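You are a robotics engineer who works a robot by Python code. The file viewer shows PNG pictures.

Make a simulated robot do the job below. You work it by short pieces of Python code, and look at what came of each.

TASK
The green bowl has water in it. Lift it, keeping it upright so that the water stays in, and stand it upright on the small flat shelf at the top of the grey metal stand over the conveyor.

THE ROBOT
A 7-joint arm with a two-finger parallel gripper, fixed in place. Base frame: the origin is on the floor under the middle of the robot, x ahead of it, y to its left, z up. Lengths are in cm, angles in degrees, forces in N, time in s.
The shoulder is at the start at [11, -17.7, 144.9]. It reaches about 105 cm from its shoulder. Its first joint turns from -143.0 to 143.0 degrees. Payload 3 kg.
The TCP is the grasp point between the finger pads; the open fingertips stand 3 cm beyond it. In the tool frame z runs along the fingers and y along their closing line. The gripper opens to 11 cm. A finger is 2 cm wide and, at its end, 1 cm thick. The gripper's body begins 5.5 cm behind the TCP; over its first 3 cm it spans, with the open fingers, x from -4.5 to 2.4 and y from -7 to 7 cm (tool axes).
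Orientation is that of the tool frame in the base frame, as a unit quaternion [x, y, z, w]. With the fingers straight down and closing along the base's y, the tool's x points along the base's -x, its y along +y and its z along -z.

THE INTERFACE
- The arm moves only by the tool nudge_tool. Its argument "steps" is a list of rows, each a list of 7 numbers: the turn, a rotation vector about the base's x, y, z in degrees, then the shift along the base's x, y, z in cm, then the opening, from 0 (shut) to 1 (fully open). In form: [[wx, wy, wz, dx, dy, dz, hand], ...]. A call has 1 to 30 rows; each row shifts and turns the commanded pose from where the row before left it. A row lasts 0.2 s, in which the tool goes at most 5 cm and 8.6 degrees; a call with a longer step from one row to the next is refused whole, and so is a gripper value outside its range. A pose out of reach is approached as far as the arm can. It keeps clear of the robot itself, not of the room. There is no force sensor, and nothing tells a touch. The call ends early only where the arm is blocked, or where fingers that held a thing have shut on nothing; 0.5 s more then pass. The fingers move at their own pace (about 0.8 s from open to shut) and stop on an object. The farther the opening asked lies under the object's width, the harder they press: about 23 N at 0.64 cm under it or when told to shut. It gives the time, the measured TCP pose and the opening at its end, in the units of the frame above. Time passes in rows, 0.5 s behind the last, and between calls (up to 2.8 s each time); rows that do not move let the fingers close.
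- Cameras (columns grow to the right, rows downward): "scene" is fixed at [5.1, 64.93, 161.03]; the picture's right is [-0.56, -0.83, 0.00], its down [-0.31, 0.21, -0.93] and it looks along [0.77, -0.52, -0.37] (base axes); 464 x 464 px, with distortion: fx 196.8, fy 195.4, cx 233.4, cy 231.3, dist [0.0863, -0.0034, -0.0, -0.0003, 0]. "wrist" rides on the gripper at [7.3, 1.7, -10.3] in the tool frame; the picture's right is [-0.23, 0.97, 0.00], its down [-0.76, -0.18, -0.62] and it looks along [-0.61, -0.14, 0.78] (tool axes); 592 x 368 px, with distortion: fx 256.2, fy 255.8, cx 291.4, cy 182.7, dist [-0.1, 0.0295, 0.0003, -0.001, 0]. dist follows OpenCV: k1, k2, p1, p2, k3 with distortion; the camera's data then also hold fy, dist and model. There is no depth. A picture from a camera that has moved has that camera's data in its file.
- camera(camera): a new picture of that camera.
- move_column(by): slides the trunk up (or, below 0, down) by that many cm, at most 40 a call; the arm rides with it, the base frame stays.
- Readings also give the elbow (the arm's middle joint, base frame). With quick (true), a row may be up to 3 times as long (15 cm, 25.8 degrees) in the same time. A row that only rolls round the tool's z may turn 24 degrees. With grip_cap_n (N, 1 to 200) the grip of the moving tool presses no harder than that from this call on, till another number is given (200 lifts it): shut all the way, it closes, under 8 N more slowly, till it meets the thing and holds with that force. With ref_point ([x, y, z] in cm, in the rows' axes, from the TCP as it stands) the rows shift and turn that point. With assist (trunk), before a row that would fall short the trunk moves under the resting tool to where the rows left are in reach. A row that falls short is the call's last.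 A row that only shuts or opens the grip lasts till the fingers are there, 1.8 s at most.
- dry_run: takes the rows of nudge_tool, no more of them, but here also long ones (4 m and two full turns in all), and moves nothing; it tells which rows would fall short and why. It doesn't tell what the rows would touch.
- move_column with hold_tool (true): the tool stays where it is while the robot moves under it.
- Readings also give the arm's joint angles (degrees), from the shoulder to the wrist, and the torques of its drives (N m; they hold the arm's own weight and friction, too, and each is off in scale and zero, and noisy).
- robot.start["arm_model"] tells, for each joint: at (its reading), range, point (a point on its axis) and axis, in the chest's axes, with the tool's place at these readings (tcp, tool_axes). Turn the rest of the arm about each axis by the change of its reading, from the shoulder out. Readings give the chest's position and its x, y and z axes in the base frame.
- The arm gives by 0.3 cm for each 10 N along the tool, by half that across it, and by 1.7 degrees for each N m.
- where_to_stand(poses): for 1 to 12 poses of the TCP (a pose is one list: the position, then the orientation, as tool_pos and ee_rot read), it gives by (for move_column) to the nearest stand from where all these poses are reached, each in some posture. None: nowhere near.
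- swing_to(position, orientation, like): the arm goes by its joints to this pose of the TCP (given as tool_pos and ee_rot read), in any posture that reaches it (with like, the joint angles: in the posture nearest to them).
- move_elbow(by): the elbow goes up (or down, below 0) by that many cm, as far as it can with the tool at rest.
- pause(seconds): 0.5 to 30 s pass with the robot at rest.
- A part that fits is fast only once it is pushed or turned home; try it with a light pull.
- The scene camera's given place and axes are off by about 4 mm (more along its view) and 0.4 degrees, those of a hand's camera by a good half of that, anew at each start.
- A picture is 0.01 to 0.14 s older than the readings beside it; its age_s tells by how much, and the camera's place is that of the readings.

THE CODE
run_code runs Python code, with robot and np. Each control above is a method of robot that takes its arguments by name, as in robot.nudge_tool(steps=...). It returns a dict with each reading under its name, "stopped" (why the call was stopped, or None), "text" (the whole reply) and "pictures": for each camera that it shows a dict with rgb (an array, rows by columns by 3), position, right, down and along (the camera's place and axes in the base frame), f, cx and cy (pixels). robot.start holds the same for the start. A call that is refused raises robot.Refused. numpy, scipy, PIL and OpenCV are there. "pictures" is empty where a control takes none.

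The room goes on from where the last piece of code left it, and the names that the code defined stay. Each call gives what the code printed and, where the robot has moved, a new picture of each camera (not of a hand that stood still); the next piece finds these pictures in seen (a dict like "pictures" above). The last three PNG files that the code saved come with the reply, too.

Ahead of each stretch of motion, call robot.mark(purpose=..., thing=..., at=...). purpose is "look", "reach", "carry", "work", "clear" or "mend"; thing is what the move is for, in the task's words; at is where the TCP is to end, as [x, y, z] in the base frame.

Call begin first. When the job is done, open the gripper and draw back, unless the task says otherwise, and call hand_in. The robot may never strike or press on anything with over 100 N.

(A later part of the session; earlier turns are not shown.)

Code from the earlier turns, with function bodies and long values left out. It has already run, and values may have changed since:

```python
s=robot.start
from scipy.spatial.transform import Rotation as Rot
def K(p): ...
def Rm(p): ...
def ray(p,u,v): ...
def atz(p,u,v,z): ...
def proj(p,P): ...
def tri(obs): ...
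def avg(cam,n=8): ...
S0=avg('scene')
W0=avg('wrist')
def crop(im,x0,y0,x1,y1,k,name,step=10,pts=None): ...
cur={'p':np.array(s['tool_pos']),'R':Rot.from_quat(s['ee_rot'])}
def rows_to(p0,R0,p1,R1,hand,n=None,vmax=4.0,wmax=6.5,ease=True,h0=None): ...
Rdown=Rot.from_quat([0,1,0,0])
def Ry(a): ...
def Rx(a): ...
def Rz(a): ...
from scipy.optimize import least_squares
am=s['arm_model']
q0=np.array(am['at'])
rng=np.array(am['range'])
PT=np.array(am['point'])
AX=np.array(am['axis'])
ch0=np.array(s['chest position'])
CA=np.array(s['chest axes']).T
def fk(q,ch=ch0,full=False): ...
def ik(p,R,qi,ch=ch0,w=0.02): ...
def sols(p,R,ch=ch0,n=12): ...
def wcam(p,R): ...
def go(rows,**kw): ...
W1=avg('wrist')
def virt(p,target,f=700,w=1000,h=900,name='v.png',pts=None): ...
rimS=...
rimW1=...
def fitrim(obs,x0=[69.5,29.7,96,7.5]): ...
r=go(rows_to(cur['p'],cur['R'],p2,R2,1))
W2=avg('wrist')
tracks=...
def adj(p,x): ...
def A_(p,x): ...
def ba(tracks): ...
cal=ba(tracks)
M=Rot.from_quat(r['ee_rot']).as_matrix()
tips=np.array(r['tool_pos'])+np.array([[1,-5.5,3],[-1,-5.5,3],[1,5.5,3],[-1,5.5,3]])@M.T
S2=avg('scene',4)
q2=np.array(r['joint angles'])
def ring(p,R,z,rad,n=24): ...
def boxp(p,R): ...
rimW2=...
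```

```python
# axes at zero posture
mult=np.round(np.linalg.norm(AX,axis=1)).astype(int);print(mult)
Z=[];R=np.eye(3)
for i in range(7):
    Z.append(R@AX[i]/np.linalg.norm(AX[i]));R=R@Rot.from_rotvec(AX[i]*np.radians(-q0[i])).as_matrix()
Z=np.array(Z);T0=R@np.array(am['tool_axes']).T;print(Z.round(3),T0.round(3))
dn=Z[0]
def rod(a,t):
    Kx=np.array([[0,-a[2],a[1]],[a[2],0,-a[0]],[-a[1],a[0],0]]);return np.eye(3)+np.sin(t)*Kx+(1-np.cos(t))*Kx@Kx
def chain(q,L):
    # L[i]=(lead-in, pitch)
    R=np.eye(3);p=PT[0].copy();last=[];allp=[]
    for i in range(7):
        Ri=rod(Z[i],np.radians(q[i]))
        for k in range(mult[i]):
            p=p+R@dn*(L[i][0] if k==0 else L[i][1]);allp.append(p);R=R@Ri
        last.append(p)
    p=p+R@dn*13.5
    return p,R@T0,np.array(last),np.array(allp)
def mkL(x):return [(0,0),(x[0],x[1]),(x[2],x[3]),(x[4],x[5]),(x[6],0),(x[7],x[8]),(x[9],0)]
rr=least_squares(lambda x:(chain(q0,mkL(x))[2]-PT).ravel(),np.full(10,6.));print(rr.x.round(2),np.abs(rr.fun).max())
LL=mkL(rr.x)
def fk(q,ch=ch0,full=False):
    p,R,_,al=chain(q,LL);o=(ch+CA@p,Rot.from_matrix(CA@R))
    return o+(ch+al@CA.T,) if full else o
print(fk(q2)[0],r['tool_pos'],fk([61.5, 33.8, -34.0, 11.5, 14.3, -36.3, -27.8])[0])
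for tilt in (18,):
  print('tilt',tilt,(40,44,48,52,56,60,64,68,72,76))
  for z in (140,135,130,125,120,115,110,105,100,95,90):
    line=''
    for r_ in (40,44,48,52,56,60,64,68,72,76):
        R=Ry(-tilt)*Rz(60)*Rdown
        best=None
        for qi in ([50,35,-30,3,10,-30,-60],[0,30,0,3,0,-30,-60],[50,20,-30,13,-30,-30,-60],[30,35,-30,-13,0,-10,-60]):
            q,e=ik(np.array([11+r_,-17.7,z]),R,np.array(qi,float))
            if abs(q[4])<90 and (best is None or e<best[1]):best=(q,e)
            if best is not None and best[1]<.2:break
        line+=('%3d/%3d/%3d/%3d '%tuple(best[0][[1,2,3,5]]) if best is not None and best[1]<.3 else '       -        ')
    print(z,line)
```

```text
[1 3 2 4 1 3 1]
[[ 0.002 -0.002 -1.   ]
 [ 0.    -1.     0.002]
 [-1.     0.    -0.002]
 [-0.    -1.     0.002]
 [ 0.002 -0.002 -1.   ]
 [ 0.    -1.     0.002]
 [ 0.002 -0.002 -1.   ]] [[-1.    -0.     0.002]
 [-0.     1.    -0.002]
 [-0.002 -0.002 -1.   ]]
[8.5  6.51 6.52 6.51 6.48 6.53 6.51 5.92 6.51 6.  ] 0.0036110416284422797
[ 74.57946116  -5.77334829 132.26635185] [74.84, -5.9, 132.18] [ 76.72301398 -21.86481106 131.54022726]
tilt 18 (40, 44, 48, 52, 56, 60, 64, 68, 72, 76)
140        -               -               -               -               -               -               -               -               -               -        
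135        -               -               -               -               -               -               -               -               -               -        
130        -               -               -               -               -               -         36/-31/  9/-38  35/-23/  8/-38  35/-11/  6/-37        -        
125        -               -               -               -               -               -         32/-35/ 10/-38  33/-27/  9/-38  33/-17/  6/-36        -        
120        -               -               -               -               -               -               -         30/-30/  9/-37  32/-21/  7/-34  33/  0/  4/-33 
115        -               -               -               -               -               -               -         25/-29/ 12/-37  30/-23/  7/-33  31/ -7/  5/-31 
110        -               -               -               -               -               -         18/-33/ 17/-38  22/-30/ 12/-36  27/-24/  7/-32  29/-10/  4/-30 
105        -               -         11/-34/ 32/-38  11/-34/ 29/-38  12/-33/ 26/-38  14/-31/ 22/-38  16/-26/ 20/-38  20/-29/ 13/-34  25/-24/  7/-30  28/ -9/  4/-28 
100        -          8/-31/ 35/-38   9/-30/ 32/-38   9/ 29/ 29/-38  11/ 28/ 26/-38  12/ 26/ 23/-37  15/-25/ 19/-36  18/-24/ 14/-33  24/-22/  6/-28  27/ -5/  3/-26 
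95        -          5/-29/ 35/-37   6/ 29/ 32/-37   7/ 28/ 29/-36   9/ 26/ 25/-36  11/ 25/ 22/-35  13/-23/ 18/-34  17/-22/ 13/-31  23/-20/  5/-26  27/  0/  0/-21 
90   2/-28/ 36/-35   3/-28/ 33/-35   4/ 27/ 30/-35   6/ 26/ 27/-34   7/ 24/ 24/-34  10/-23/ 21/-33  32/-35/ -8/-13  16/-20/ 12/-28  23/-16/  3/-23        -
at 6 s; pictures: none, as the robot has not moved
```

```python
def rmin(z,tilt,az,dz=0):
    q=np.array([50,30,-30,10,10,-35,-40.]);R=Rz(az)*Ry(-tilt)*Rz(45)*Rdown;last=None
    for r_ in range(76,38,-2):
        qq,e=ik(np.array([11+r_,-17.7,z]),R,q,ch0+[0,0,dz],w=.003)
        if e<.15:q=qq;last=r_
        elif last is not None:break
    return last
zs=(130,125,120,115,110,107,104)
print(zs)
for tilt,az in((18,-35),(18,0),(18,30),(30,0),(30,30),(40,0),(40,30),(50,0),(50,30)):
    print(tilt,az,[rmin(z,tilt,az) for z in zs])
# bowl profile by silhouettes: for each height, largest radius inside all silhouette rays
silS=[(190+x/16-.5,280+y/16-.5) for x,y in [(197,430),(213,490),(240,548),(280,603),(340,650),(400,678),(450,686),(510,672),(580,636),(640,585),(680,520),(708,450),(724,380)]]
silW1=[(510+x/8-.5,10+y/8-.5) for x,y in [(168,640),(176,580),(195,515),(225,450),(280,375),(340,315),(420,257),(500,215),(580,182),(650,157)]]
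c=np.array([69.76,30.33])
for z in np.arange(97.5,89,-.5):
    print(z,[round(min(np.linalg.norm(atz(A_(p,cal),u,v,z)[:2]-c) for u,v in L),2) for p,L in((S0,silS),(W1,silW1))])
```

```text
(130, 125, 120, 115, 110, 107, 104)
18 -35 [60, 62, 66, 66, 64, 40, 40]
18 0 [64, 64, 66, 66, 64, 58, 44]
18 30 [60, 62, 64, 66, 64, 64, 60]
30 0 [66, 68, 66, 48, 48, 48, 48]
30 30 [64, 66, 66, 66, 62, 60, 56]
40 0 [68, 60, 50, 52, 52, 52, 52]
40 30 [66, 66, 66, 64, 60, 56, 52]
50 0 [50, 52, 54, 56, 54, 54, 54]
50 30 [66, 66, 64, 48, 48, 48, 48]
97.5 [np.float64(7.56), np.float64(8.48)]
97.0 [np.float64(7.48), np.float64(8.2)]
96.5 [np.float64(7.44), np.float64(7.97)]
96.0 [np.float64(7.4), np.float64(7.79)]
95.5 [np.float64(7.27), np.float64(7.66)]
95.0 [np.float64(7.17), np.float64(7.59)]
94.5 [np.float64(7.04), np.float64(7.38)]
94.0 [np.float64(6.83), np.float64(7.23)]
93.5 [np.float64(6.65), np.float64(7.05)]
93.0 [np.float64(6.46), np.float64(6.81)]
92.5 [np.float64(6.19), np.float64(6.62)]
92.0 [np.float64(5.87), np.float64(6.31)]
91.5 [np.float64(5.47), np.float64(6.03)]
91.0 [np.float64(5.08), np.float64(5.61)]
90.5 [np.float64(4.69), np.float64(5.08)]
90.0 [np.float64(4.23), np.float64(4.55)]
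89.5 [np.float64(3.76), np.float64(4.0)]
at 6 s; pictures: none, as the robot has not moved
```

```python
from scipy.interpolate import CubicSpline,PchipInterpolator
from scipy.spatial import cKDTree
def ori(az,tilt,roll):return Rz(az)*Ry(-tilt)*Rz(roll)*Rdown
def path(W,step=2.5,nramp=3,kind='pchip'):
    # W rows: x,y,z,az,tilt,roll,hand
    W=np.array(W,float);d=np.maximum(np.linalg.norm(np.diff(W[:,:3],axis=0),axis=1),np.abs(np.diff(W[:,3:6],axis=0)).max(1)*.5)
    t=np.r_[0,np.cumsum(d)];sp=PchipInterpolator(t,W) if kind=='pchip' else CubicSpline(t,W,bc_type='natural')
    n=int(np.ceil(t[-1]/step))+nramp;i=np.arange(n)
    v=np.minimum(1,np.minimum(i+1,n-i)/(nramp+1));u=np.r_[0,np.cumsum(v)]/v.sum()*t[-1]
    P=sp(u);poses=[(a[:3],ori(*a[3:6]),float(np.clip(a[6],0,1))) for a in P]
    return poses
def torows(poses,start=None):
    p,R=(cur['p'],cur['R']) if start is None else start;rows=[]
    for a,b,h in poses:
        rows.append(list(map(float,np.r_[(b*R.inv()).as_rotvec(degrees=True),a-p,h])));p,R=a,b
    return rows
def grid(x0,x1,y0,y1,z0,z1,st=.7):
    g=np.meshgrid(*[np.linspace(a,b,max(2,int((b-a)/st)+1)) for a,b in((x0,x1),(y0,y1),(z0,z1))]);return np.c_[g[0].ravel(),g[1].ravel(),g[2].ravel()]
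def atx(p,u,v,x):
    d=ray(p,u,v); o=np.array(p['position']); return o+d*(x-o[0])/d[0]
W2c=A_(W2,cal);S0c=A_(S0,cal)
print('near plate',[atx(W2c,*uv,77.3).round(1).tolist() for uv in[(269,45),(277,60),(370,120),(390,140)]])
print('far plate',[atx(W2c,*uv,94.2).round(1).tolist() for uv in[(209,143),(214,150),(278,177),(320,216)]])
print('frame near top',atx(W2c,422,192,78).round(1),atx(S0c,235,223,78).round(1))
def aty(p,u,v,y):
    d=ray(p,u,v); o=np.array(p['position']); return o+d*(y-o[1])/d[1]
print('small arm',[aty(S0c,*uv,24).round(1).tolist() for uv in[(231,277),(231,268),(228,254),(230,231),(231,215),(229,181)]])
def tube(a,b,rad):
    a=np.array(a,float);b=np.array(b,float);lo=np.minimum(a,b)-rad;hi=np.maximum(a,b)+rad
    G=grid(lo[0],hi[0],lo[1],hi[1],lo[2],hi[2],.6);t=(G-a)@(b-a)/((b-a)@(b-a))
    return G[(t>=0)&(t<=1)&(np.linalg.norm(G-a-t[:,None]*(b-a),axis=1)<rad)]
G=grid(77,94.5,-8,13,104,130);top=np.where(G[:,1]<2,np.where((G[:,0]<77.9)|(G[:,0]>93.7),124,121),124+(G[:,1]-2)*.5)
stand=G[(G[:,2]<=top)&(G[:,2]>=111+(G[:,1]+3)*1.0)|(G[:,1]<-3)&(G[:,2]<=top)]
OB={'stand':stand,'small':np.r_[tube([64.5,24.6,110],[70,24.2,118],1.6),tube([70,24.2,118],[78,24,131],4.2),grid(66,80,19,29,128,141,1),tube([76,24,138],[100,20,140],7)],
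'conv':grid(79,105,-8,55,90,106,1.2),'box':grid(58,76,-1,8,90,94),'ctrl':grid(63,77,40,58,90,98,1),'table':grid(57,105,-3,70,89,90,1)}
TR={k:cKDTree(v) for k,v in OB.items()}
def handpts(h):
    o=5.5*h
    return np.r_[grid(-1,1,o,o+1.2,-5.5,3,1),grid(-1,1,-o-1.2,-o,-5.5,3,1),grid(-2.4,2.4,-7,7,-10,-5.5,1.2),grid(-4.5,0,-3,3,-10,-5.5,1.2),grid(5.8,10,-.3,3.7,-12.5,-8.5,1),ring([0,0,0],Rot.identity(),-13,4),ring([0,0,0],Rot.identity(),-17,4.3)]
def check(poses,q=None,dz=None,bowl=None,verbose=True):
    q=np.array(cur['r']['joint angles']) if q is None else q
    ch=np.array(cur['r']['chest position']) if dz is None else ch0+[0,0,dz]
    for p,R,h in poses:
        q,e=ik(p,R,q,ch,w=.005);al=fk(q,ch,True)[2]
        H=p+handpts(h)@R.as_matrix().T
        if bowl is not None:H=np.r_[H,p+bowl@R.as_matrix().T]
        cl={k:round(float(min(t.query(H)[0].min(),t.query(al[6:-1])[0].min()-5.5)),1) for k,t in TR.items()}
        if verbose:print(p.round(1),q.round().astype(int),'e%.1f'%e,{k:v for k,v in cl.items() if v<8})
    return q
PA=path([[75,-6,132,18,30,28,1],[69,-3,130,18,47,28,1],[59,10,116,30,41,26,1]],step=3)
check(PA);print(robot.dry_run(steps=torows(PA[1:]))['text'])
print(proj(wcam(*PA[-1][:2]),[[69.7,30.3,97.7],[69.7,30.3,90],[65,24.5,111]]))
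```

```text
near plate [[77.3, -7.5, 122.7], [77.3, -6.7, 123.7], [77.3, 2.4, 124.3], [77.3, 4.9, 125.2]]
far plate [[94.2, -7.3, 123.0], [94.2, -6.4, 123.7], [94.2, 2.7, 124.3], [94.2, 10.3, 127.9]]
frame near top [ 78.   10.3 128.3] [ 78.   15.4 130.7]
small arm [[68.6, 24.0, 109.1], [68.5, 24.0, 113.8], [70.8, 24.0, 119.8], [69.0, 24.0, 131.4], [68.2, 24.0, 138.6], [69.4, 24.0, 151.6]]
[ 75.  -6. 132.] [ 44  32 -35  14   1 -39 -17] e0.0 {'stand': 6.1}
[ 74.5  -5.8 131.9] [ 45  32 -36  14  -1 -39 -18] e0.6 {'stand': 6.3}
[ 73.4  -5.4 131.7] [ 43  31 -36  15  -4 -39 -20] e2.4 {'stand': 6.7}
[ 71.9  -4.7 131.3] [ 11  21 -36  26 -58 -39 -54] e2.9 {'stand': 6.5}
[ 70.   -3.7 130.5] [  4  20 -36  29 -65 -39 -61] e1.0 {'stand': 6.4}
[ 68.4  -2.5 129.6] [ -1  20 -36  30 -70 -39 -65] e0.2 {'stand': 6.4}
[ 66.9  -1.3 128.5] [ -7  20 -35  31 -73 -39 -67] e0.0 {'stand': 6.4}
[6.540e+01 1.000e-01 1.272e+02] [-13  19 -33  32 -74 -39 -69] e0.0 {'stand': 6.7}
[ 64.    1.7 125.6] [-18  19 -31  33 -75 -39 -71] e0.0 {'stand': 7.1}
[ 62.7   3.3 123.9] [-23  18 -30  34 -75 -39 -71] e0.0 {'stand': 7.8}
[ 61.4   5.1 121.9] [-26  17 -30  34 -74 -38 -72] e0.0 {}
[ 60.4   6.9 119.7] [-28  16 -30  35 -73 -38 -71] e0.0 {}
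[ 59.6   8.4 117.9] [-30  15 -30  34 -72 -38 -70] e0.0 {}
[ 59.2   9.5 116.6] [-30  15 -30  34 -70 -38 -69] e0.0 {}
[ 59.  10. 116.] [-30  14 -30  34 -70 -38 -69] e0.0 {}
would fall short: row 1, 2, 3, 4, 5, 6, 7, 8, 9, 10, 11, 12, 13 (row 1: joint 3, 6 at its end (1 is at the shoulder); short by 0.4 cm and 1.0 degrees; another posture of the arm reaches the last pose; with assist the robot looks for a place from which the rows are in reach)
[[369.2183194   94.35589858]
 [372.35609751  50.88434184]
 [366.71000511 166.66576916]]
at 6 s; pictures: scene, wrist
```

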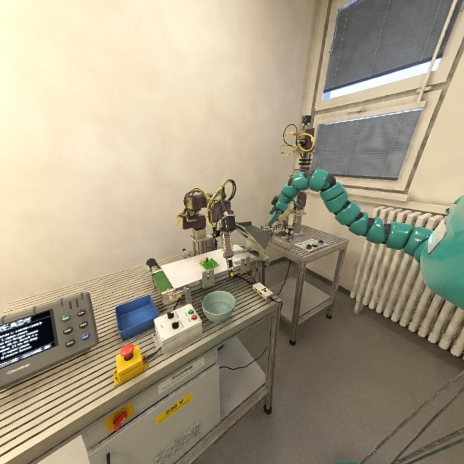

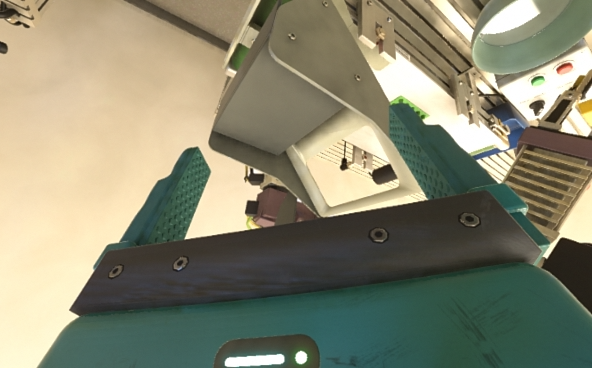

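```python
G=grid(77,94.5,-8,16,104,131);top=np.where(G[:,1]<2,np.where((G[:,0]<77.9)|(G[:,0]>93.7),124.2,121),124.3+(G[:,1]-2)*.5)
OB['stand']=G[(G[:,2]<=top)&((G[:,2]>=np.minimum(111+(G[:,1]+3)*1.0,top-2.5))|(G[:,1]<-3))];TR['stand']=cKDTree(OB['stand'])
def margin(q):return np.minimum(q-rng[:,0],rng[:,1]-q).min()
BC=np.array([69.7,30.2])
def gp(c,az,z):return np.r_[np.array(c)-7.4*np.array([np.cos(np.radians(az)),np.sin(np.radians(az))]),z]
for az in (-20,0,15):
    for dz in (13,10,7,4,0,-5,-10):
        print('pick',az,dz,[o.round().astype(int).tolist() for o in sols(gp(BC,az,97.2),ori(az,11,90),ch0+[0,0,dz],6)])
    print(robot.where_to_stand(poses=[list(map(float,np.r_[gp(BC,az,97.2),ori(az,11,90).as_quat()]))])['text'])
for az in (0,20,40):
    for dz in (13,7,4):
        print('place',az,dz,[[o.round().astype(int).tolist() for o in sols(gp([85.7,-3],az,z),ori(az,11,90),ch0+[0,0,dz],3)] for z in (128.3,132.5)])
```

```text
pick -20 13 []
pick -20 10 []
pick -20 7 []
pick -20 4 []
pick -20 0 []
pick -20 -5 []
pick -20 -10 [[-48, 32, -1, 1, -10, -31, -22]]
by: None
pick 0 13 []
pick 0 10 [[-46, 26, 0, 0, -9, -23, -41]]
pick 0 7 [[-36, 26, -7, 1, -12, -26, -39], [133, -24, -1, -5, -8, 28, 136]]
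pick 0 4 [[-27, 27, -13, 1, -13, -27, -36], [125, -24, -6, -6, -4, 30, 133]]
pick 0 0 [[-22, 28, -17, 2, -13, -28, -35], [123, -24, -8, -8, -3, 32, 132]]
pick 0 -5 [[-18, 29, -19, 2, -11, -30, -34], [133, -24, -1, -11, -8, 36, 133]]
pick 0 -10 [[-17, 30, -20, 3, -8, -32, -35]]
by: -20.0
pick 15 13 [[-36, 24, -5, 1, -9, -23, -57], [130, -23, -4, -2, -3, 23, 118]]
pick 15 10 [[-24, 25, -13, 1, -14, -24, -53], [121, -23, -10, -5, 3, 26, 116]]
pick 15 7 [[-17, 25, -18, 2, -15, -25, -51], [116, -22, -14, -6, 6, 28, 114]]
pick 15 4 [[-13, 26, -21, 2, -15, -27, -51], [113, -23, -16, -7, 7, 30, 113]]
pick 15 0 [[-10, 27, -23, 3, -14, -29, -50], [110, -23, -19, -8, 8, 32, 112]]
pick 15 -5 [[-7, 28, -25, 4, -12, -31, -50], [110, -24, -19, -10, 8, 34, 112]]
pick 15 -10 [[-7, 29, -25, 4, -9, -33, -50], [121, -24, -12, -13, 3, 39, 114]]
by: -10.0
place 0 13 [[[24, 32, -25, 6, -1, -35, -64]], [[21, 33, -23, 6, 3, -37, -64]]]
place 0 7 [[[20, 34, -22, 6, 4, -37, -65]], [[15, 35, -18, 6, 6, -38, -66]]]
place 0 4 [[[17, 35, -19, 6, 6, -38, -65]], [[11, 37, -15, 5, 7, -39, -67]]]
place 20 13 [[[28, 32, -25, 6, 4, -35, -86]], [[25, 33, -23, 6, 7, -36, -86]]]
place 20 7 [[[24, 34, -22, 6, 9, -37, -87]], [[19, 35, -18, 6, 11, -38, -88]]]
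place 20 4 [[[21, 35, -19, 6, 10, -38, -87]], [[14, 36, -15, 5, 12, -39, -89]]]
place 40 13 [[[25, 32, -20, 5, 9, -35, -111]], [[22, 34, -18, 5, 12, -36, -111]]]
place 40 7 [[[20, 34, -17, 5, 13, -37, -111]], [[14, 36, -12, 5, 14, -38, -113], [17, 37, -14, 3, -164, 36, 67]]]
place 40 4 [[[16, 35, -14, 5, 14, -37, -112]], [[7, 37, -8, 4, 12, -39, -116]]]
at 6 s; pictures: scene, wrist
```

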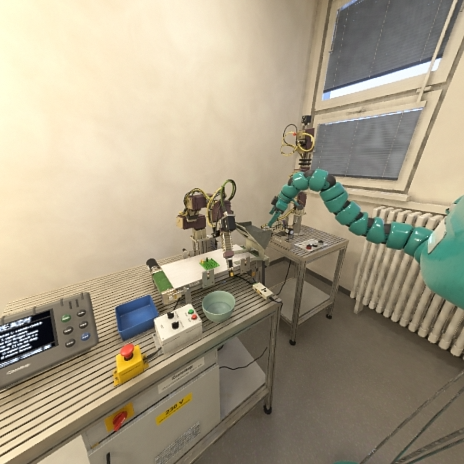

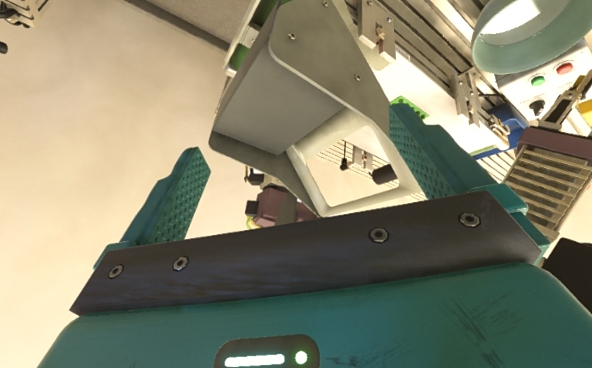

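```python
for az,tl in ((-10,13),(-5,13),(0,13),(10,13)):
    rows=torows([(np.array([62,30,132.]),ori(30,25,28),1),(gp(BC,az,110),ori(az,tl,90),1),(gp(BC,az,97),ori(az,tl,90),1)])
    print(az,robot.dry_run(steps=rows)['text'])
zs=(130,125,122,119,116,113,110)
print(zs)
for tilt,az in((30,-30),(30,-15),(40,-30),(40,-15),(50,-15)):
    print(tilt,az,[rmin(z,tilt,az) for z in zs])
# waterline
wl=[(W2,[(460+x/7-.5,y/7-.5) for x,y in[(190,300),(290,317),(400,300),(500,258),(600,190),(700,100),(770,10)]]),(W1,[(510+x/8-.5,10+y/8-.5) for x,y in[(300,597),(380,602),(470,592),(560,568),(640,538)]]),(S0,[(190+x/16-.5,280+y/16-.5) for x,y in[(275,460),(320,400),(400,362),(480,354),(560,365),(620,400),(655,450)]])]
print(fitrim([(A_(p,cal),L) for p,L in wl],[69.7,30.3,93,6]))
```

```text
-10 would fall short: row 1 (row 1: joint 3, 6 at its end (1 is at the shoulder); short by 32.5 cm and 11.0 degrees; another posture of the arm reaches the last pose; with assist the robot looks for a place from which the rows are in reach)
-5 would fall short: row 1 (row 1: joint 3, 6 at its end (1 is at the shoulder); short by 32.5 cm and 11.0 degrees; another posture of the arm reaches the last pose; with assist the robot looks for a place from which the rows are in reach)
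0 would fall short: row 1 (row 1: joint 3, 6 at its end (1 is at the shoulder); short by 32.5 cm and 11.0 degrees; another posture of the arm reaches the last pose; with assist the robot looks for a place from which the rows are in reach)
10 would fall short: row 1 (row 1: joint 3, 6 at its end (1 is at the shoulder); short by 32.5 cm and 11.0 degrees; another posture of the arm reaches the last pose; with assist the robot looks for a place from which the rows are in reach)
(130, 125, 122, 119, 116, 113, 110)
30 -30 [64, 68, 68, 40, 42, 44, 44]
30 -15 [68, 68, 66, 44, 46, 46, 46]
40 -30 [68, 40, 44, 44, 46, 46, 48]
40 -15 [66, 46, 48, 48, 50, 50, 50]
50 -15 [48, 50, 52, 52, 52, 52, 52]
(array([69.77465753, 30.27847033, 92.35424851,  5.96664691]), np.float64(0.1122528677669175))
at 6 s; pictures: scene, wrist
```

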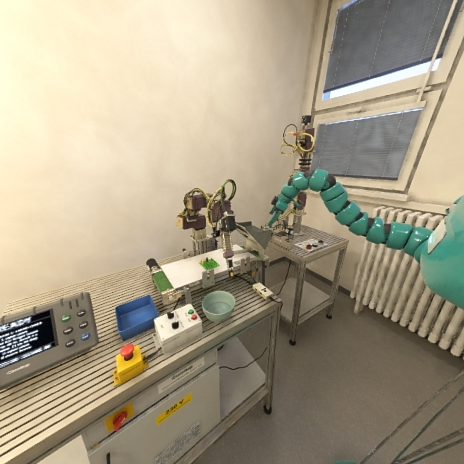

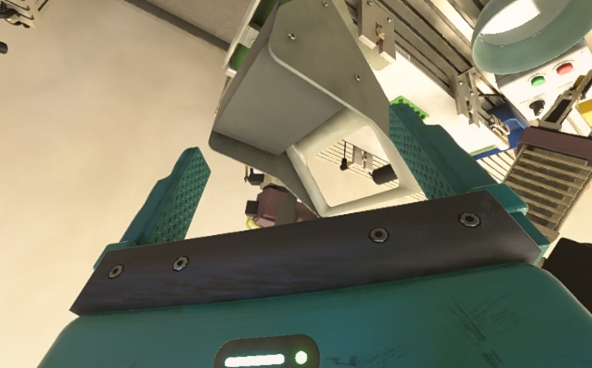

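```python
def desc(R):
    M=R.as_matrix();z=M[:,2];az=np.degrees(np.arctan2(z[1],z[0]));tl=np.degrees(np.arccos(-z[2]))
    roll=((Rz(az)*Ry(-tl)).inv()*R*Rdown.inv()).as_rotvec(degrees=True)[2];return np.round([az,tl,roll],1)
def jpath(qa,qb,n,bulge=np.zeros(7),h0=1,h1=1,pend=None):
    ch=np.array(cur['r']['chest position']);t=np.linspace(0,1,n+1);u=3*t**2-2*t**3;out=[]
    pa,Ra=fk(qa,ch);dp=cur['p']-pa;dR=(cur['R']*Ra.inv()).as_rotvec()
    for a in u:
        p,R=fk(qa+(qb-qa)*a+bulge*np.sin(np.pi*a),ch);out.append((p+dp*(1-a),Rot.from_rotvec(dR*(1-a))*R,h0+(h1-h0)*a))
    return out
qa=np.array(cur['r']['joint angles'])
for p3,o3 in (([58,14,114],(28,40,33)),([57,16,113],(25,38,38))):
    qb,e=ik(np.array(p3,float),ori(*o3),np.array([-20,14,-30,34,-60,-38,-69.]),w=.02);print(qb.round(),e)
    PA=jpath(qa,qb,14,np.array([0,0,2,0,0,2,0]))
    check(PA);print([desc(a[1]).tolist() for a in PA[::2]]);print(robot.dry_run(steps=torows(PA[1:]))['text'])
    print(proj(wcam(*PA[-1][:2]),[[69.7,30.3,97.7],[69.7,30.3,90],[65,25,111]]).round().tolist())
```

```text
[-34.  13. -28.  33. -67. -36. -65.] 0.0026797732073289113
[ 75.  -6. 132.] [ 44  32 -35  14   1 -39 -17] e0.0 {'stand': 5.9}
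[ 75.2  -5.3 132.5] [ 43  32 -35  14   0 -39 -18] e0.0 {'stand': 6.1}
[ 75.8  -3.4 133.8] [ 38  31 -34  15  -4 -39 -21] e0.0 {'stand': 6.4}
[ 76.5  -0.8 135.7] [ 30  29 -32  17  -9 -39 -26] e0.0 {'stand': 6.4}
[ 77.    2.  137.4] [ 20  28 -28  20 -12 -39 -31] e0.0 {'stand': 6.2}
[ 77.1   4.7 138.5] [ 13  27 -26  21 -15 -38 -34] e0.0 {'stand': 5.7, 'small': 6.6}
[ 76.6   7.2 138.4] [  7  25 -25  22 -19 -37 -37] e0.0 {'stand': 4.8, 'small': 4.3}
[ 75.4   9.4 136.7] [  0  23 -24  24 -25 -36 -40] e0.0 {'stand': 3.7, 'small': 3.4}
[ 73.4  11.3 133.6] [ -6  21 -25  26 -33 -36 -45] e0.0 {'stand': 4.7, 'small': 1.5}
[ 70.6  12.8 129.5] [-13  19 -26  27 -42 -36 -50] e0.0 {'stand': 1.5, 'small': 1.3}
[ 67.3  13.9 124.9] [-19  17 -27  29 -50 -36 -55] e0.0 {'stand': 2.9, 'small': 3.3}
[ 63.9  14.4 120.6] [-25  16 -27  30 -57 -36 -59] e0.0 {'stand': 7.0, 'small': 5.4}
[ 60.9  14.5 117.1] [-30  15 -28  32 -62 -36 -62] e0.0 {'small': 6.9}
[ 58.8  14.3 114.7] [-33  14 -28  32 -66 -36 -65] e0.0 {}
[ 58.   14.2 113.9] [-34  13 -28  33 -67 -36 -65] e0.0 {}
[[18.0, 30.0, 28.0], [21.0, 35.2, 27.7], [25.7, 46.6, 27.7], [27.8, 56.3, 28.0], [27.8, 57.9, 28.4], [27.9, 51.8, 29.6], [28.1, 43.7, 31.7], [28.0, 40.0, 33.0]]
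every row is in reach
[[343.0, 106.0], [351.0, 61.0], [329.0, 184.0]]
[-36.  13. -28.  32. -69. -36. -63.] 0.0023556885242967843
[ 75.  -6. 132.] [ 44  32 -35  14   1 -39 -17] e0.0 {'stand': 5.9}
[ 75.2  -5.3 132.5] [ 43  32 -35  14   0 -39 -18] e0.0 {'stand': 6.1}
[ 75.9  -3.4 133.7] [ 38  31 -34  15  -4 -39 -21] e0.0 {'stand': 6.2}
[ 76.6  -0.7 135.3] [ 30  29 -31  17  -9 -39 -26] e0.0 {'stand': 6.1}
[ 77.1   2.2 136.9] [ 19  28 -28  19 -13 -39 -30] e0.0 {'stand': 5.7}
[ 77.3   5.2 137.7] [ 13  27 -26  21 -16 -38 -33] e0.0 {'stand': 4.9, 'small': 6.4}
[ 76.8   7.9 137.3] [  6  25 -25  22 -20 -37 -36] e0.0 {'stand': 3.7, 'small': 4.0}
[ 75.4  10.5 135.4] [ -1  23 -24  24 -26 -36 -40] e0.0 {'stand': 2.9, 'small': 2.3}
[ 73.3  12.8 132.2] [ -8  21 -25  25 -34 -36 -44] e0.0 {'stand': 3.8, 'small': 0.6}
[ 70.2  14.6 128. ] [-15  19 -25  27 -43 -36 -48] e0.0 {'stand': 0.4, 'small': 1.0}
[ 66.7  15.8 123.5] [-21  17 -26  28 -51 -36 -53] e0.0 {'stand': 4.0, 'small': 2.3}
[ 63.1  16.4 119.3] [-27  16 -27  30 -58 -36 -57] e0.0 {'small': 4.1}
[ 60.   16.5 115.9] [-32  15 -28  31 -64 -36 -60] e0.0 {'small': 6.3}
[ 57.8  16.3 113.7] [-35  14 -28  31 -68 -36 -62] e0.0 {}
[ 57.   16.2 112.9] [-36  13 -28  32 -69 -36 -63] e0.0 {}
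[[18.0, 30.0, 28.0], [20.9, 35.0, 27.7], [25.4, 45.9, 27.6], [27.3, 54.9, 28.1], [27.2, 55.9, 29.3], [26.7, 49.5, 31.9], [25.9, 41.6, 35.7], [25.0, 38.0, 38.0]]
every row is in reach
[[328.0, 116.0], [339.0, 72.0], [303.0, 194.0]]
at 6 s; pictures: scene, wrist
```

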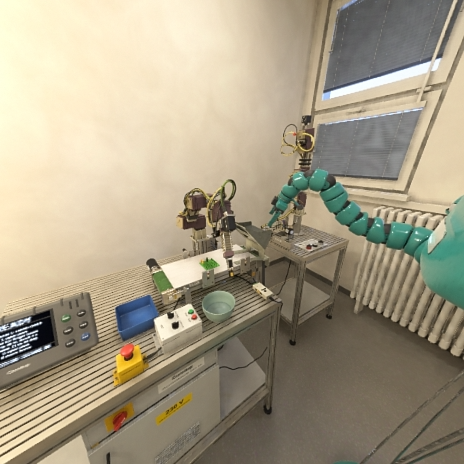

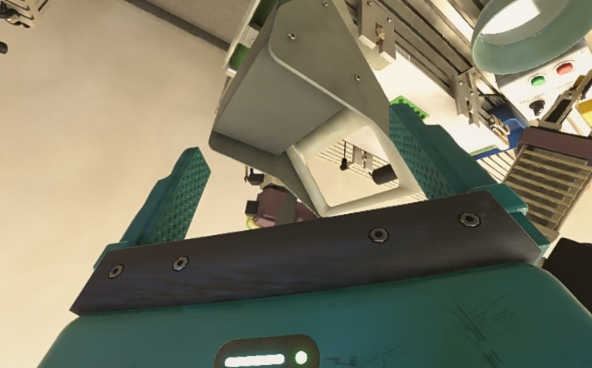

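```python
qb,e=ik(np.array([58,14,114.]),ori(28,40,33),np.array([-20,14,-30,34,-60,-38,-69.]),w=.02)
for b in ([9,-.5,1,0,-6,1.3,-2],[7,-.8,1,0,-10,1.,-6]):
    PA=jpath(qa,qb,18,np.array(b))
    check(PA);print([desc(a[1]).tolist() for a in PA[::2]]);print(robot.dry_run(steps=torows(PA[1:]))['text'])
    a=np.array(torows(PA[1:]));print(np.linalg.norm(a[:,:3],axis=1).max(),np.linalg.norm(a[:,3:6],axis=1).max())
```

```text
[ 75.  -6. 132.] [ 44  32 -35  14   1 -39 -17] e0.0 {'stand': 5.9}
[ 75.2  -5.9 132.3] [ 44  32 -35  14   0 -39 -18] e0.0 {'stand': 6.0}
[ 75.8  -5.6 133. ] [ 42  31 -35  15  -2 -39 -20] e0.0 {'stand': 6.1}
[ 76.6  -5.3 134.1] [ 38  30 -34  16  -6 -39 -23] e0.0 {'stand': 6.3}
[ 77.5  -5.  135.3] [ 33  29 -32  17 -11 -39 -27] e0.0 {'stand': 6.8}
[ 78.4  -4.9 136.3] [ 27  28 -29  19 -15 -39 -31] e0.0 {'stand': 7.4}
[ 79.1  -4.8 137. ] [ 21  27 -27  21 -18 -39 -35] e0.0 {'stand': 7.9}
[ 79.4  -4.5 136.9] [ 17  26 -26  22 -22 -38 -37] e0.0 {'stand': 7.6}
[ 79.3  -3.7 136. ] [ 13  24 -25  23 -26 -38 -40] e0.0 {'stand': 6.5}
[ 78.5  -2.3 134.3] [  9  23 -25  24 -31 -37 -43] e0.0 {'stand': 4.3}
[ 77.   -0.2 131.8] [  3  21 -25  25 -37 -37 -46] e0.0 {'stand': 1.9}
[ 74.8   2.5 128.9] [ -2  20 -26  27 -43 -37 -49] e0.0 {'stand': 2.6}
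[ 72.1   5.4 125.8] [ -9  18 -27  28 -49 -37 -53] e0.0 {'stand': 1.5}
[ 68.9   8.1 122.7] [-15  17 -27  29 -54 -37 -56] e0.0 {'stand': 1.5, 'small': 6.5}
[ 65.6  10.5 119.8] [-21  16 -28  30 -58 -37 -59] e0.0 {'stand': 4.6, 'small': 7.1}
[ 62.6  12.2 117.4] [-26  15 -28  31 -62 -36 -62] e0.0 {'small': 7.1}
[ 60.2  13.4 115.5] [-30  14 -28  32 -65 -36 -64] e0.0 {'small': 7.8}
[ 58.6  14.  114.3] [-33  14 -28  32 -67 -36 -65] e0.0 {}
[ 58.   14.2 113.9] [-34  13 -28  33 -67 -36 -65] e0.0 {}
[[18.0, 30.0, 28.0], [18.3, 33.0, 28.4], [18.3, 40.3, 29.3], [17.1, 48.3, 30.0], [15.6, 53.4, 30.2], [16.0, 53.8, 30.2], [19.2, 50.5, 30.4], [23.5, 45.7, 31.2], [26.8, 41.6, 32.4], [28.0, 40.0, 33.0]]
every row is in reach
4.1815469099805025 5.233885641653311
[ 75.  -6. 132.] [ 44  32 -35  14   1 -39 -17] e0.0 {'stand': 5.9}
[ 75.2  -5.9 132.3] [ 44  32 -35  14   0 -39 -18] e0.0 {'stand': 6.0}
[ 75.8  -5.6 133. ] [ 42  31 -35  15  -3 -39 -20] e0.0 {'stand': 6.0}
[ 76.6  -5.2 133.9] [ 38  30 -34  16  -7 -39 -24] e0.0 {'stand': 6.1}
[ 77.6  -4.9 135. ] [ 33  29 -32  17 -12 -39 -28] e0.0 {'stand': 6.4}
[ 78.5  -4.7 135.9] [ 26  28 -30  19 -17 -39 -33] e0.0 {'stand': 6.8}
[ 79.1  -4.5 136.2] [ 19  26 -26  21 -21 -39 -38] e0.0 {'stand': 7.0}
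[ 79.3  -4.1 135.8] [ 16  25 -26  22 -25 -38 -41] e0.0 {'stand': 6.4}
[ 79.   -3.4 134.7] [ 12  24 -25  23 -30 -38 -44] e0.0 {'stand': 5.0}
[ 78.   -1.9 132.7] [  7  23 -25  24 -35 -37 -47] e0.0 {'stand': 2.7}
[ 76.4   0.2 130.2] [  2  21 -26  25 -41 -37 -50] e0.0 {'stand': 1.4}
[ 74.1   2.8 127.4] [ -4  20 -26  27 -47 -37 -53] e0.0 {'stand': 3.5}
[ 71.3   5.6 124.5] [-10  18 -27  28 -52 -37 -56] e0.0 {'stand': 0.6}
[ 68.2   8.2 121.7] [-16  17 -27  29 -56 -37 -59] e0.0 {'stand': 2.1, 'small': 7.0}
[ 65.1  10.5 119.1] [-22  16 -28  30 -60 -37 -61] e0.0 {'stand': 5.2, 'small': 7.5}
[ 62.3  12.2 117. ] [-27  15 -28  31 -63 -36 -63] e0.0 {'small': 7.3}
[ 60.   13.4 115.3] [-31  14 -28  32 -65 -36 -64] e0.0 {'small': 7.9}
[ 58.5  14.  114.3] [-33  14 -28  32 -67 -36 -65] e0.0 {}
[ 58.   14.2 113.9] [-34  13 -28  33 -67 -36 -65] e0.0 {}
[[18.0, 30.0, 28.0], [17.9, 33.0, 29.1], [17.1, 40.0, 31.6], [15.3, 47.3, 33.8], [13.5, 51.4, 34.9], [14.0, 51.2, 35.0], [17.7, 48.1, 34.3], [22.7, 44.3, 33.4], [26.6, 41.2, 33.0], [28.0, 40.0, 33.0]]
every row is in reach
3.959129999653274 4.958268611355427
at 6 s; pictures: scene, wrist
```

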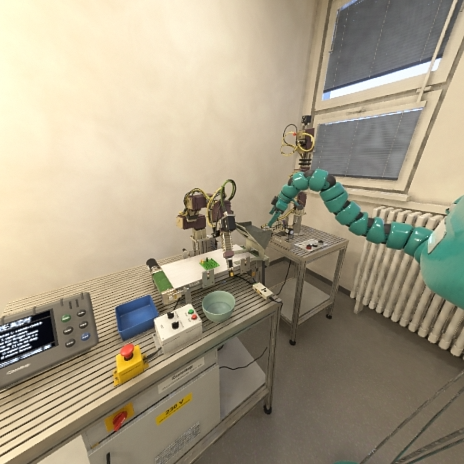

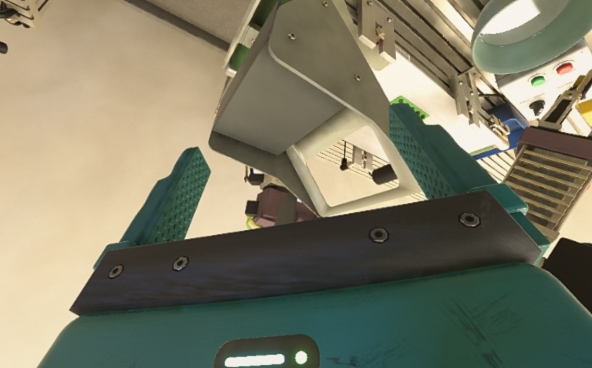

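```python
from scipy.ndimage import distance_transform_edt,map_coordinates
LO=np.array([30,-45,80.]);
def mksdf():
    occ=np.ones((160,220,160),bool)
    for v in OB.values():
        I=np.round((v-LO)/.5).astype(int);I=I[(I>=0).all(1)&(I<occ.shape).all(1)];occ[tuple(I.T)]=False
    return distance_transform_edt(occ)*.5
SDF=mksdf()
def sd(P):return map_coordinates(SDF,((P-LO)/.5).T,order=1,mode='nearest')
HP=handpts(1)[::3]
ch=np.array(cur['r']['chest position'])
aa=np.linspace(0,1,17);Bs=np.array([np.sin(k*np.pi*aa) for k in(1,2,3)]).T
def cost(x):
    Q=qa+(qb-qa)*aa[:,None]+Bs@x.reshape(3,7);res=[];P=[];Zs=[]
    for a,q in zip(aa,Q):
        p,R=fk(q,ch);P.append(p);M=R.as_matrix();Zs.append(M.ravel())
        res.append(4*max(0,5.3-sd(p+HP@M.T).min()))
        m=min(1.3,a*12)
        res+=list(6*np.maximum(0,m-np.minimum(q-rng[:,0],rng[:,1]-q)))
    return np.r_[res,np.diff(P,axis=0).ravel()*.6,np.diff(Zs,axis=0).ravel()*10,np.diff(Q*mult,axis=0).ravel()*.15]
o=least_squares(cost,np.zeros(21),diff_step=None,x_scale=1,max_nfev=60);xo=o.x.reshape(3,7)
def jpath2(n):
    t=np.linspace(0,1,n+1);u=3*t**2-2*t**3;pa,Ra=fk(qa,ch);dp=cur['p']-pa;dR=(cur['R']*Ra.inv()).as_rotvec();out=[]
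    for a in u:
        p,R=fk(qa+(qb-qa)*a+np.sin(np.pi*a*np.arange(1,4))@xo,ch);out.append((p+dp*(1-a),Rot.from_rotvec(dR*(1-a))*R,1.))
    return out
PA=jpath2(19)
check(PA);print([desc(a[1]).tolist() for a in PA[::2]]);print(robot.dry_run(steps=torows(PA[1:]))['text'])
a=np.array(torows(PA[1:]));print(np.linalg.norm(a[:,:3],axis=1).max(),np.linalg.norm(a[:,3:6],axis=1).max())
```

```text
[ 75.  -6. 132.] [ 44  32 -35  14   1 -39 -17] e0.0 {'stand': 5.9}
[ 75.1  -5.7 132.1] [ 44  32 -35  14   1 -39 -18] e0.0 {'stand': 5.9}
[ 75.4  -4.7 132.4] [ 41  31 -35  14  -1 -39 -19] e0.0 {'stand': 6.0}
[ 75.9  -3.2 132.8] [ 38  31 -34  15  -4 -39 -21] e0.0 {'stand': 5.6}
[ 76.3  -1.3 133.2] [ 33  29 -32  16  -7 -39 -24] e0.0 {'stand': 4.9}
[ 76.7   0.8 133.3] [ 27  28 -31  17 -10 -39 -27] e0.0 {'stand': 4.2}
[ 76.7   2.9 133.3] [ 20  27 -29  19 -13 -39 -30] e0.0 {'stand': 3.5}
[ 76.4   4.8 133.2] [ 14  25 -27  21 -16 -39 -33] e0.0 {'stand': 3.0}
[ 75.7   6.2 132.8] [  9  24 -26  22 -19 -39 -35] e0.0 {'stand': 3.2, 'small': 6.5}
[ 74.5   7.  132.4] [  5  22 -26  25 -23 -39 -38] e0.0 {'stand': 4.1, 'small': 5.6}
[ 72.9   7.3 131.7] [  0  21 -27  27 -29 -39 -41] e0.0 {'stand': 4.8, 'small': 5.1}
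[ 70.9   7.5 130.4] [ -5  19 -27  29 -35 -39 -45] e0.0 {'stand': 3.6, 'small': 4.7}
[ 68.8   8.1 128.5] [-10  18 -28  31 -43 -38 -49] e0.0 {'stand': 3.0, 'small': 4.5}
[ 66.7   9.2 126. ] [-16  17 -29  32 -49 -38 -53] e0.0 {'stand': 3.6, 'small': 5.6}
[ 64.6  10.5 123.1] [-21  16 -29  32 -55 -38 -57] e0.0 {'stand': 5.6, 'small': 7.0}
[ 62.6  11.8 120.2] [-25  15 -29  33 -59 -37 -60] e0.0 {'stand': 7.7}
[ 60.8  12.9 117.6] [-29  15 -29  33 -63 -37 -62] e0.0 {}
[ 59.3  13.6 115.6] [-32  14 -29  33 -65 -37 -64] e0.0 {}
[ 58.3  14.1 114.4] [-33  14 -28  33 -67 -36 -65] e0.0 {}
[ 58.   14.2 113.9] [-34  13 -28  33 -67 -36 -65] e0.0 {}
[[18.0, 30.0, 28.0], [19.6, 31.8, 27.7], [23.4, 36.1, 27.1], [28.1, 41.9, 25.3], [32.3, 48.6, 21.4], [33.5, 54.5, 16.9], [33.0, 55.7, 15.0], [32.3, 51.2, 18.2], [30.6, 44.6, 25.6], [28.4, 40.5, 32.0]]
every row is in reach
4.608819038494314 3.8057165777144584
at 6 s; pictures: scene, wrist
```

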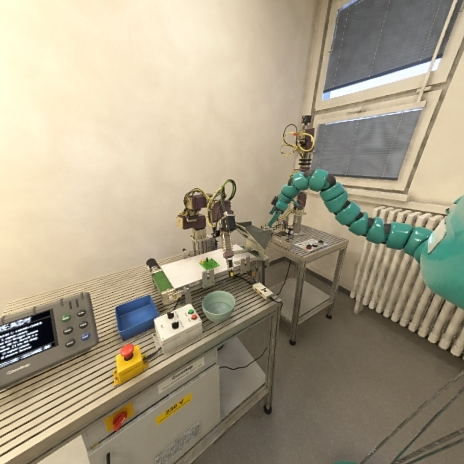

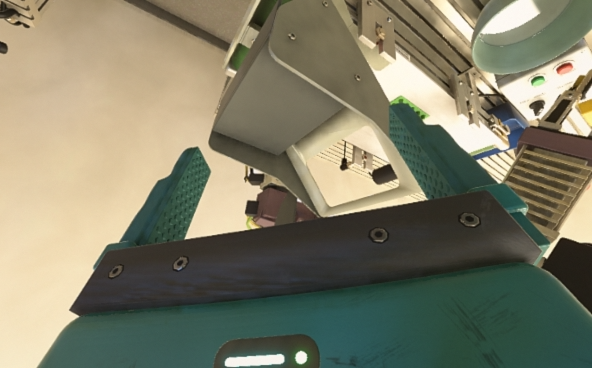

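```python
cands=[[[75,-6,132,18,30,28,1],[76.3,-2.5,135,23,45,27,1],[73.5,1,135.5,25,57,26,1],[66,5,130,26,58,27,1],[58,14,114,28,40,33,1]],
[[75,-6,132,18,30,28,1],[76,-2.5,134.5,24,44,27,1],[72.5,1,134.5,26,56,26,1],[65.5,5,128.5,26,55,27,1],[58,14,114,28,40,33,1]]]
for Wp in cands:
    PA=path(Wp,step=2.6,kind='cubic');check(PA);print(robot.dry_run(steps=torows(PA[1:]))['text'])
```

```text
[ 75.  -6. 132.] [ 44  32 -35  14   1 -39 -17] e0.0 {'stand': 5.9}
[ 75.2  -5.7 132.3] [ 44  32 -35  14   0 -39 -18] e0.0 {'stand': 6.0}
[ 75.6  -5.2 132.9] [ 42  31 -35  15  -4 -39 -21] e0.0 {'stand': 6.1}
[ 76.1  -4.3 133.7] [ 38  29 -35  16  -9 -39 -25] e0.0 {'stand': 6.3}
[ 76.4  -3.1 134.7] [ 32  27 -34  19 -17 -39 -31] e0.0 {'stand': 6.4}
[ 75.9  -1.6 135.4] [ 24  25 -34  22 -27 -39 -38] e0.0 {'stand': 6.4}
[ 7.470e+01 -1.000e-01  1.357e+02] [ 12  23 -31  25 -34 -39 -46] e0.0 {'stand': 6.5}
[ 73.1   1.3 135.4] [  2  21 -28  28 -38 -39 -51] e0.0 {'stand': 6.9}
[ 71.2   2.5 134.5] [ -4  20 -28  30 -43 -39 -56] e0.0 {'stand': 7.7}
[ 69.2   3.5 133.1] [-10  20 -29  32 -49 -38 -61] e0.0 {}
[ 67.3   4.4 131.3] [-15  19 -29  33 -55 -38 -65] e0.0 {}
[ 65.5   5.3 129.4] [-20  18 -29  34 -60 -38 -69] e0.0 {'stand': 7.7, 'small': 7.9}
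[ 64.    6.3 127.5] [-24  18 -29  34 -64 -37 -71] e0.0 {'stand': 7.5}
[ 62.7   7.3 125.5] [-27  17 -29  35 -66 -37 -72] e0.0 {'stand': 7.8}
[ 61.6   8.5 123.4] [-29  16 -29  35 -68 -37 -72] e0.0 {}
[ 60.6   9.6 121.4] [-31  16 -29  35 -69 -37 -71] e0.0 {}
[ 59.8  10.9 119.3] [-33  15 -29  34 -69 -37 -70] e0.0 {}
[ 59.   12.1 117.2] [-33  14 -29  34 -69 -36 -68] e0.0 {}
[ 58.5  13.1 115.6] [-34  14 -29  33 -68 -36 -67] e0.0 {}
[ 58.2  13.7 114.5] [-34  14 -29  33 -68 -36 -66] e0.0 {}
[ 58.  14. 114.] [-34  13 -28  33 -67 -36 -66] e0.0 {}
every row is in reach
[ 75.  -6. 132.] [ 44  32 -35  14   1 -39 -17] e0.0 {'stand': 5.9}
[ 75.2  -5.7 132.3] [ 44  32 -35  14   0 -39 -19] e0.0 {'stand': 6.0}
[ 75.6  -5.1 132.8] [ 42  31 -35  15  -3 -39 -21] e0.0 {'stand': 6.0}
[ 76.   -4.3 133.5] [ 38  29 -35  16  -9 -39 -25] e0.0 {'stand': 6.2}
[ 76.2  -3.  134.3] [ 33  27 -35  18 -17 -39 -31] e0.0 {'stand': 6.3}
[ 75.4  -1.6 134.8] [ 25  24 -35  21 -28 -39 -40] e0.0 {'stand': 6.4}
[ 7.390e+01 -1.000e-01  1.348e+02] [ 14  22 -34  25 -38 -39 -49] e0.0 {'stand': 6.7}
[ 72.1   1.2 134.4] [  3  21 -31  28 -43 -39 -55] e0.0 {'stand': 7.3}
[ 70.3   2.4 133.3] [ -5  20 -29  30 -47 -39 -59] e0.0 {}
[ 68.5   3.3 131.9] [-11  19 -29  32 -52 -39 -63] e0.0 {}
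[ 66.9   4.2 130.2] [-15  19 -29  33 -57 -38 -66] e0.0 {'stand': 7.5}
[ 65.4   5.1 128.3] [-19  18 -29  33 -62 -38 -68] e0.0 {'stand': 7.1}
[ 64.    6.1 126.4] [-23  18 -29  34 -65 -38 -70] e0.0 {'stand': 6.9}
[ 62.8   7.2 124.5] [-26  17 -29  34 -67 -38 -71] e0.0 {'stand': 7.4}
[ 61.8   8.3 122.6] [-28  17 -29  34 -69 -37 -71] e0.0 {}
[ 60.8   9.5 120.7] [-30  16 -29  34 -69 -37 -70] e0.0 {}
[ 59.9  10.8 118.8] [-32  15 -29  34 -69 -37 -69] e0.0 {}
[ 59.1  12.  116.9] [-33  14 -29  33 -69 -37 -68] e0.0 {}
[ 58.6  13.  115.4] [-33  14 -29  33 -68 -36 -67] e0.0 {}
[ 58.2  13.7 114.5] [-34  14 -29  33 -68 -36 -66] e0.0 {}
[ 58.  14. 114.] [-34  13 -28  33 -67 -36 -66] e0.0 {}
every row is in reach
at 6 s; pictures: scene, wrist
```

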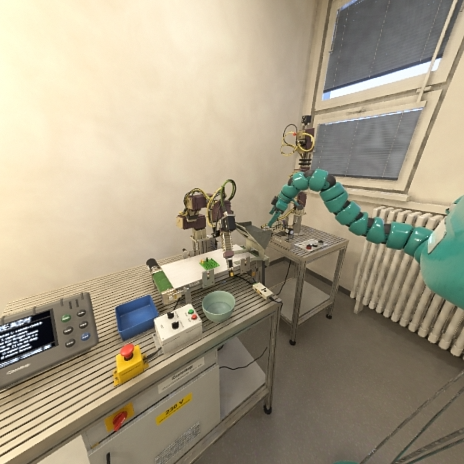

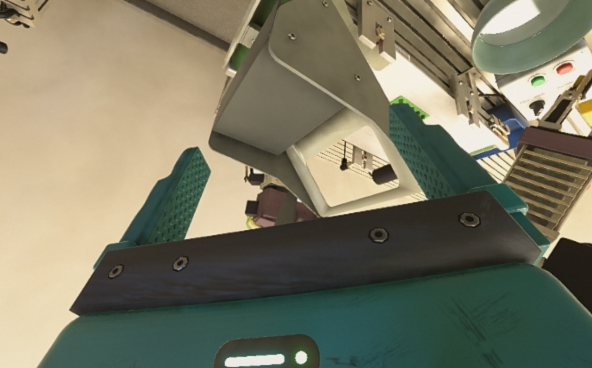

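```python
PA=path(cands[0],step=2.6,kind='cubic')
robot.mark(purpose='reach',thing='green bowl',at=[62.5,30.5,96.7])
r=go(torows(PA[1:]))
W3=avg('wrist');S3=avg('scene',4);crop(W3['rgb'],230,10,450,230,5,'a.png',10)
V3=virt(W3,[69,28,104],f=900,name='b.png')
```

```text
t: 10.7
tool_pos: [57.83, 14.12, 114.16]
ee_rot: [-0.475, 0.811, -0.014, 0.341]
grip_width: 11.01
joint angles: [-33.2, 13.5, -31.1, 32.5, -71.0, -35.3, -66.3]
joint torques: [-0.34, 16.72, -2.4, -0.36, 0.63, 0.53, 0.0]
elbow: [26.19, 10.89, 120.7]
joints allow a turn about the tool's z of: [240.0, -110.0]
trunk travel left (down, up): [-75.6, 13.4]
chest position: [0.29, -0.14, 136.73]
chest axes: [[1.0, 0.0, -0.0012], [0.0, 1.0, 0.0002], [0.0012, -0.0002, 1.0]]
cmd [ 58.  14. 114.] err [-0.17  0.12  0.16] [ 0.13  0.16 -0.22]
std 4.664776982023878
std 0.6058208544044587
at 11 s; pictures: scene, wrist, a.png, b.png
```

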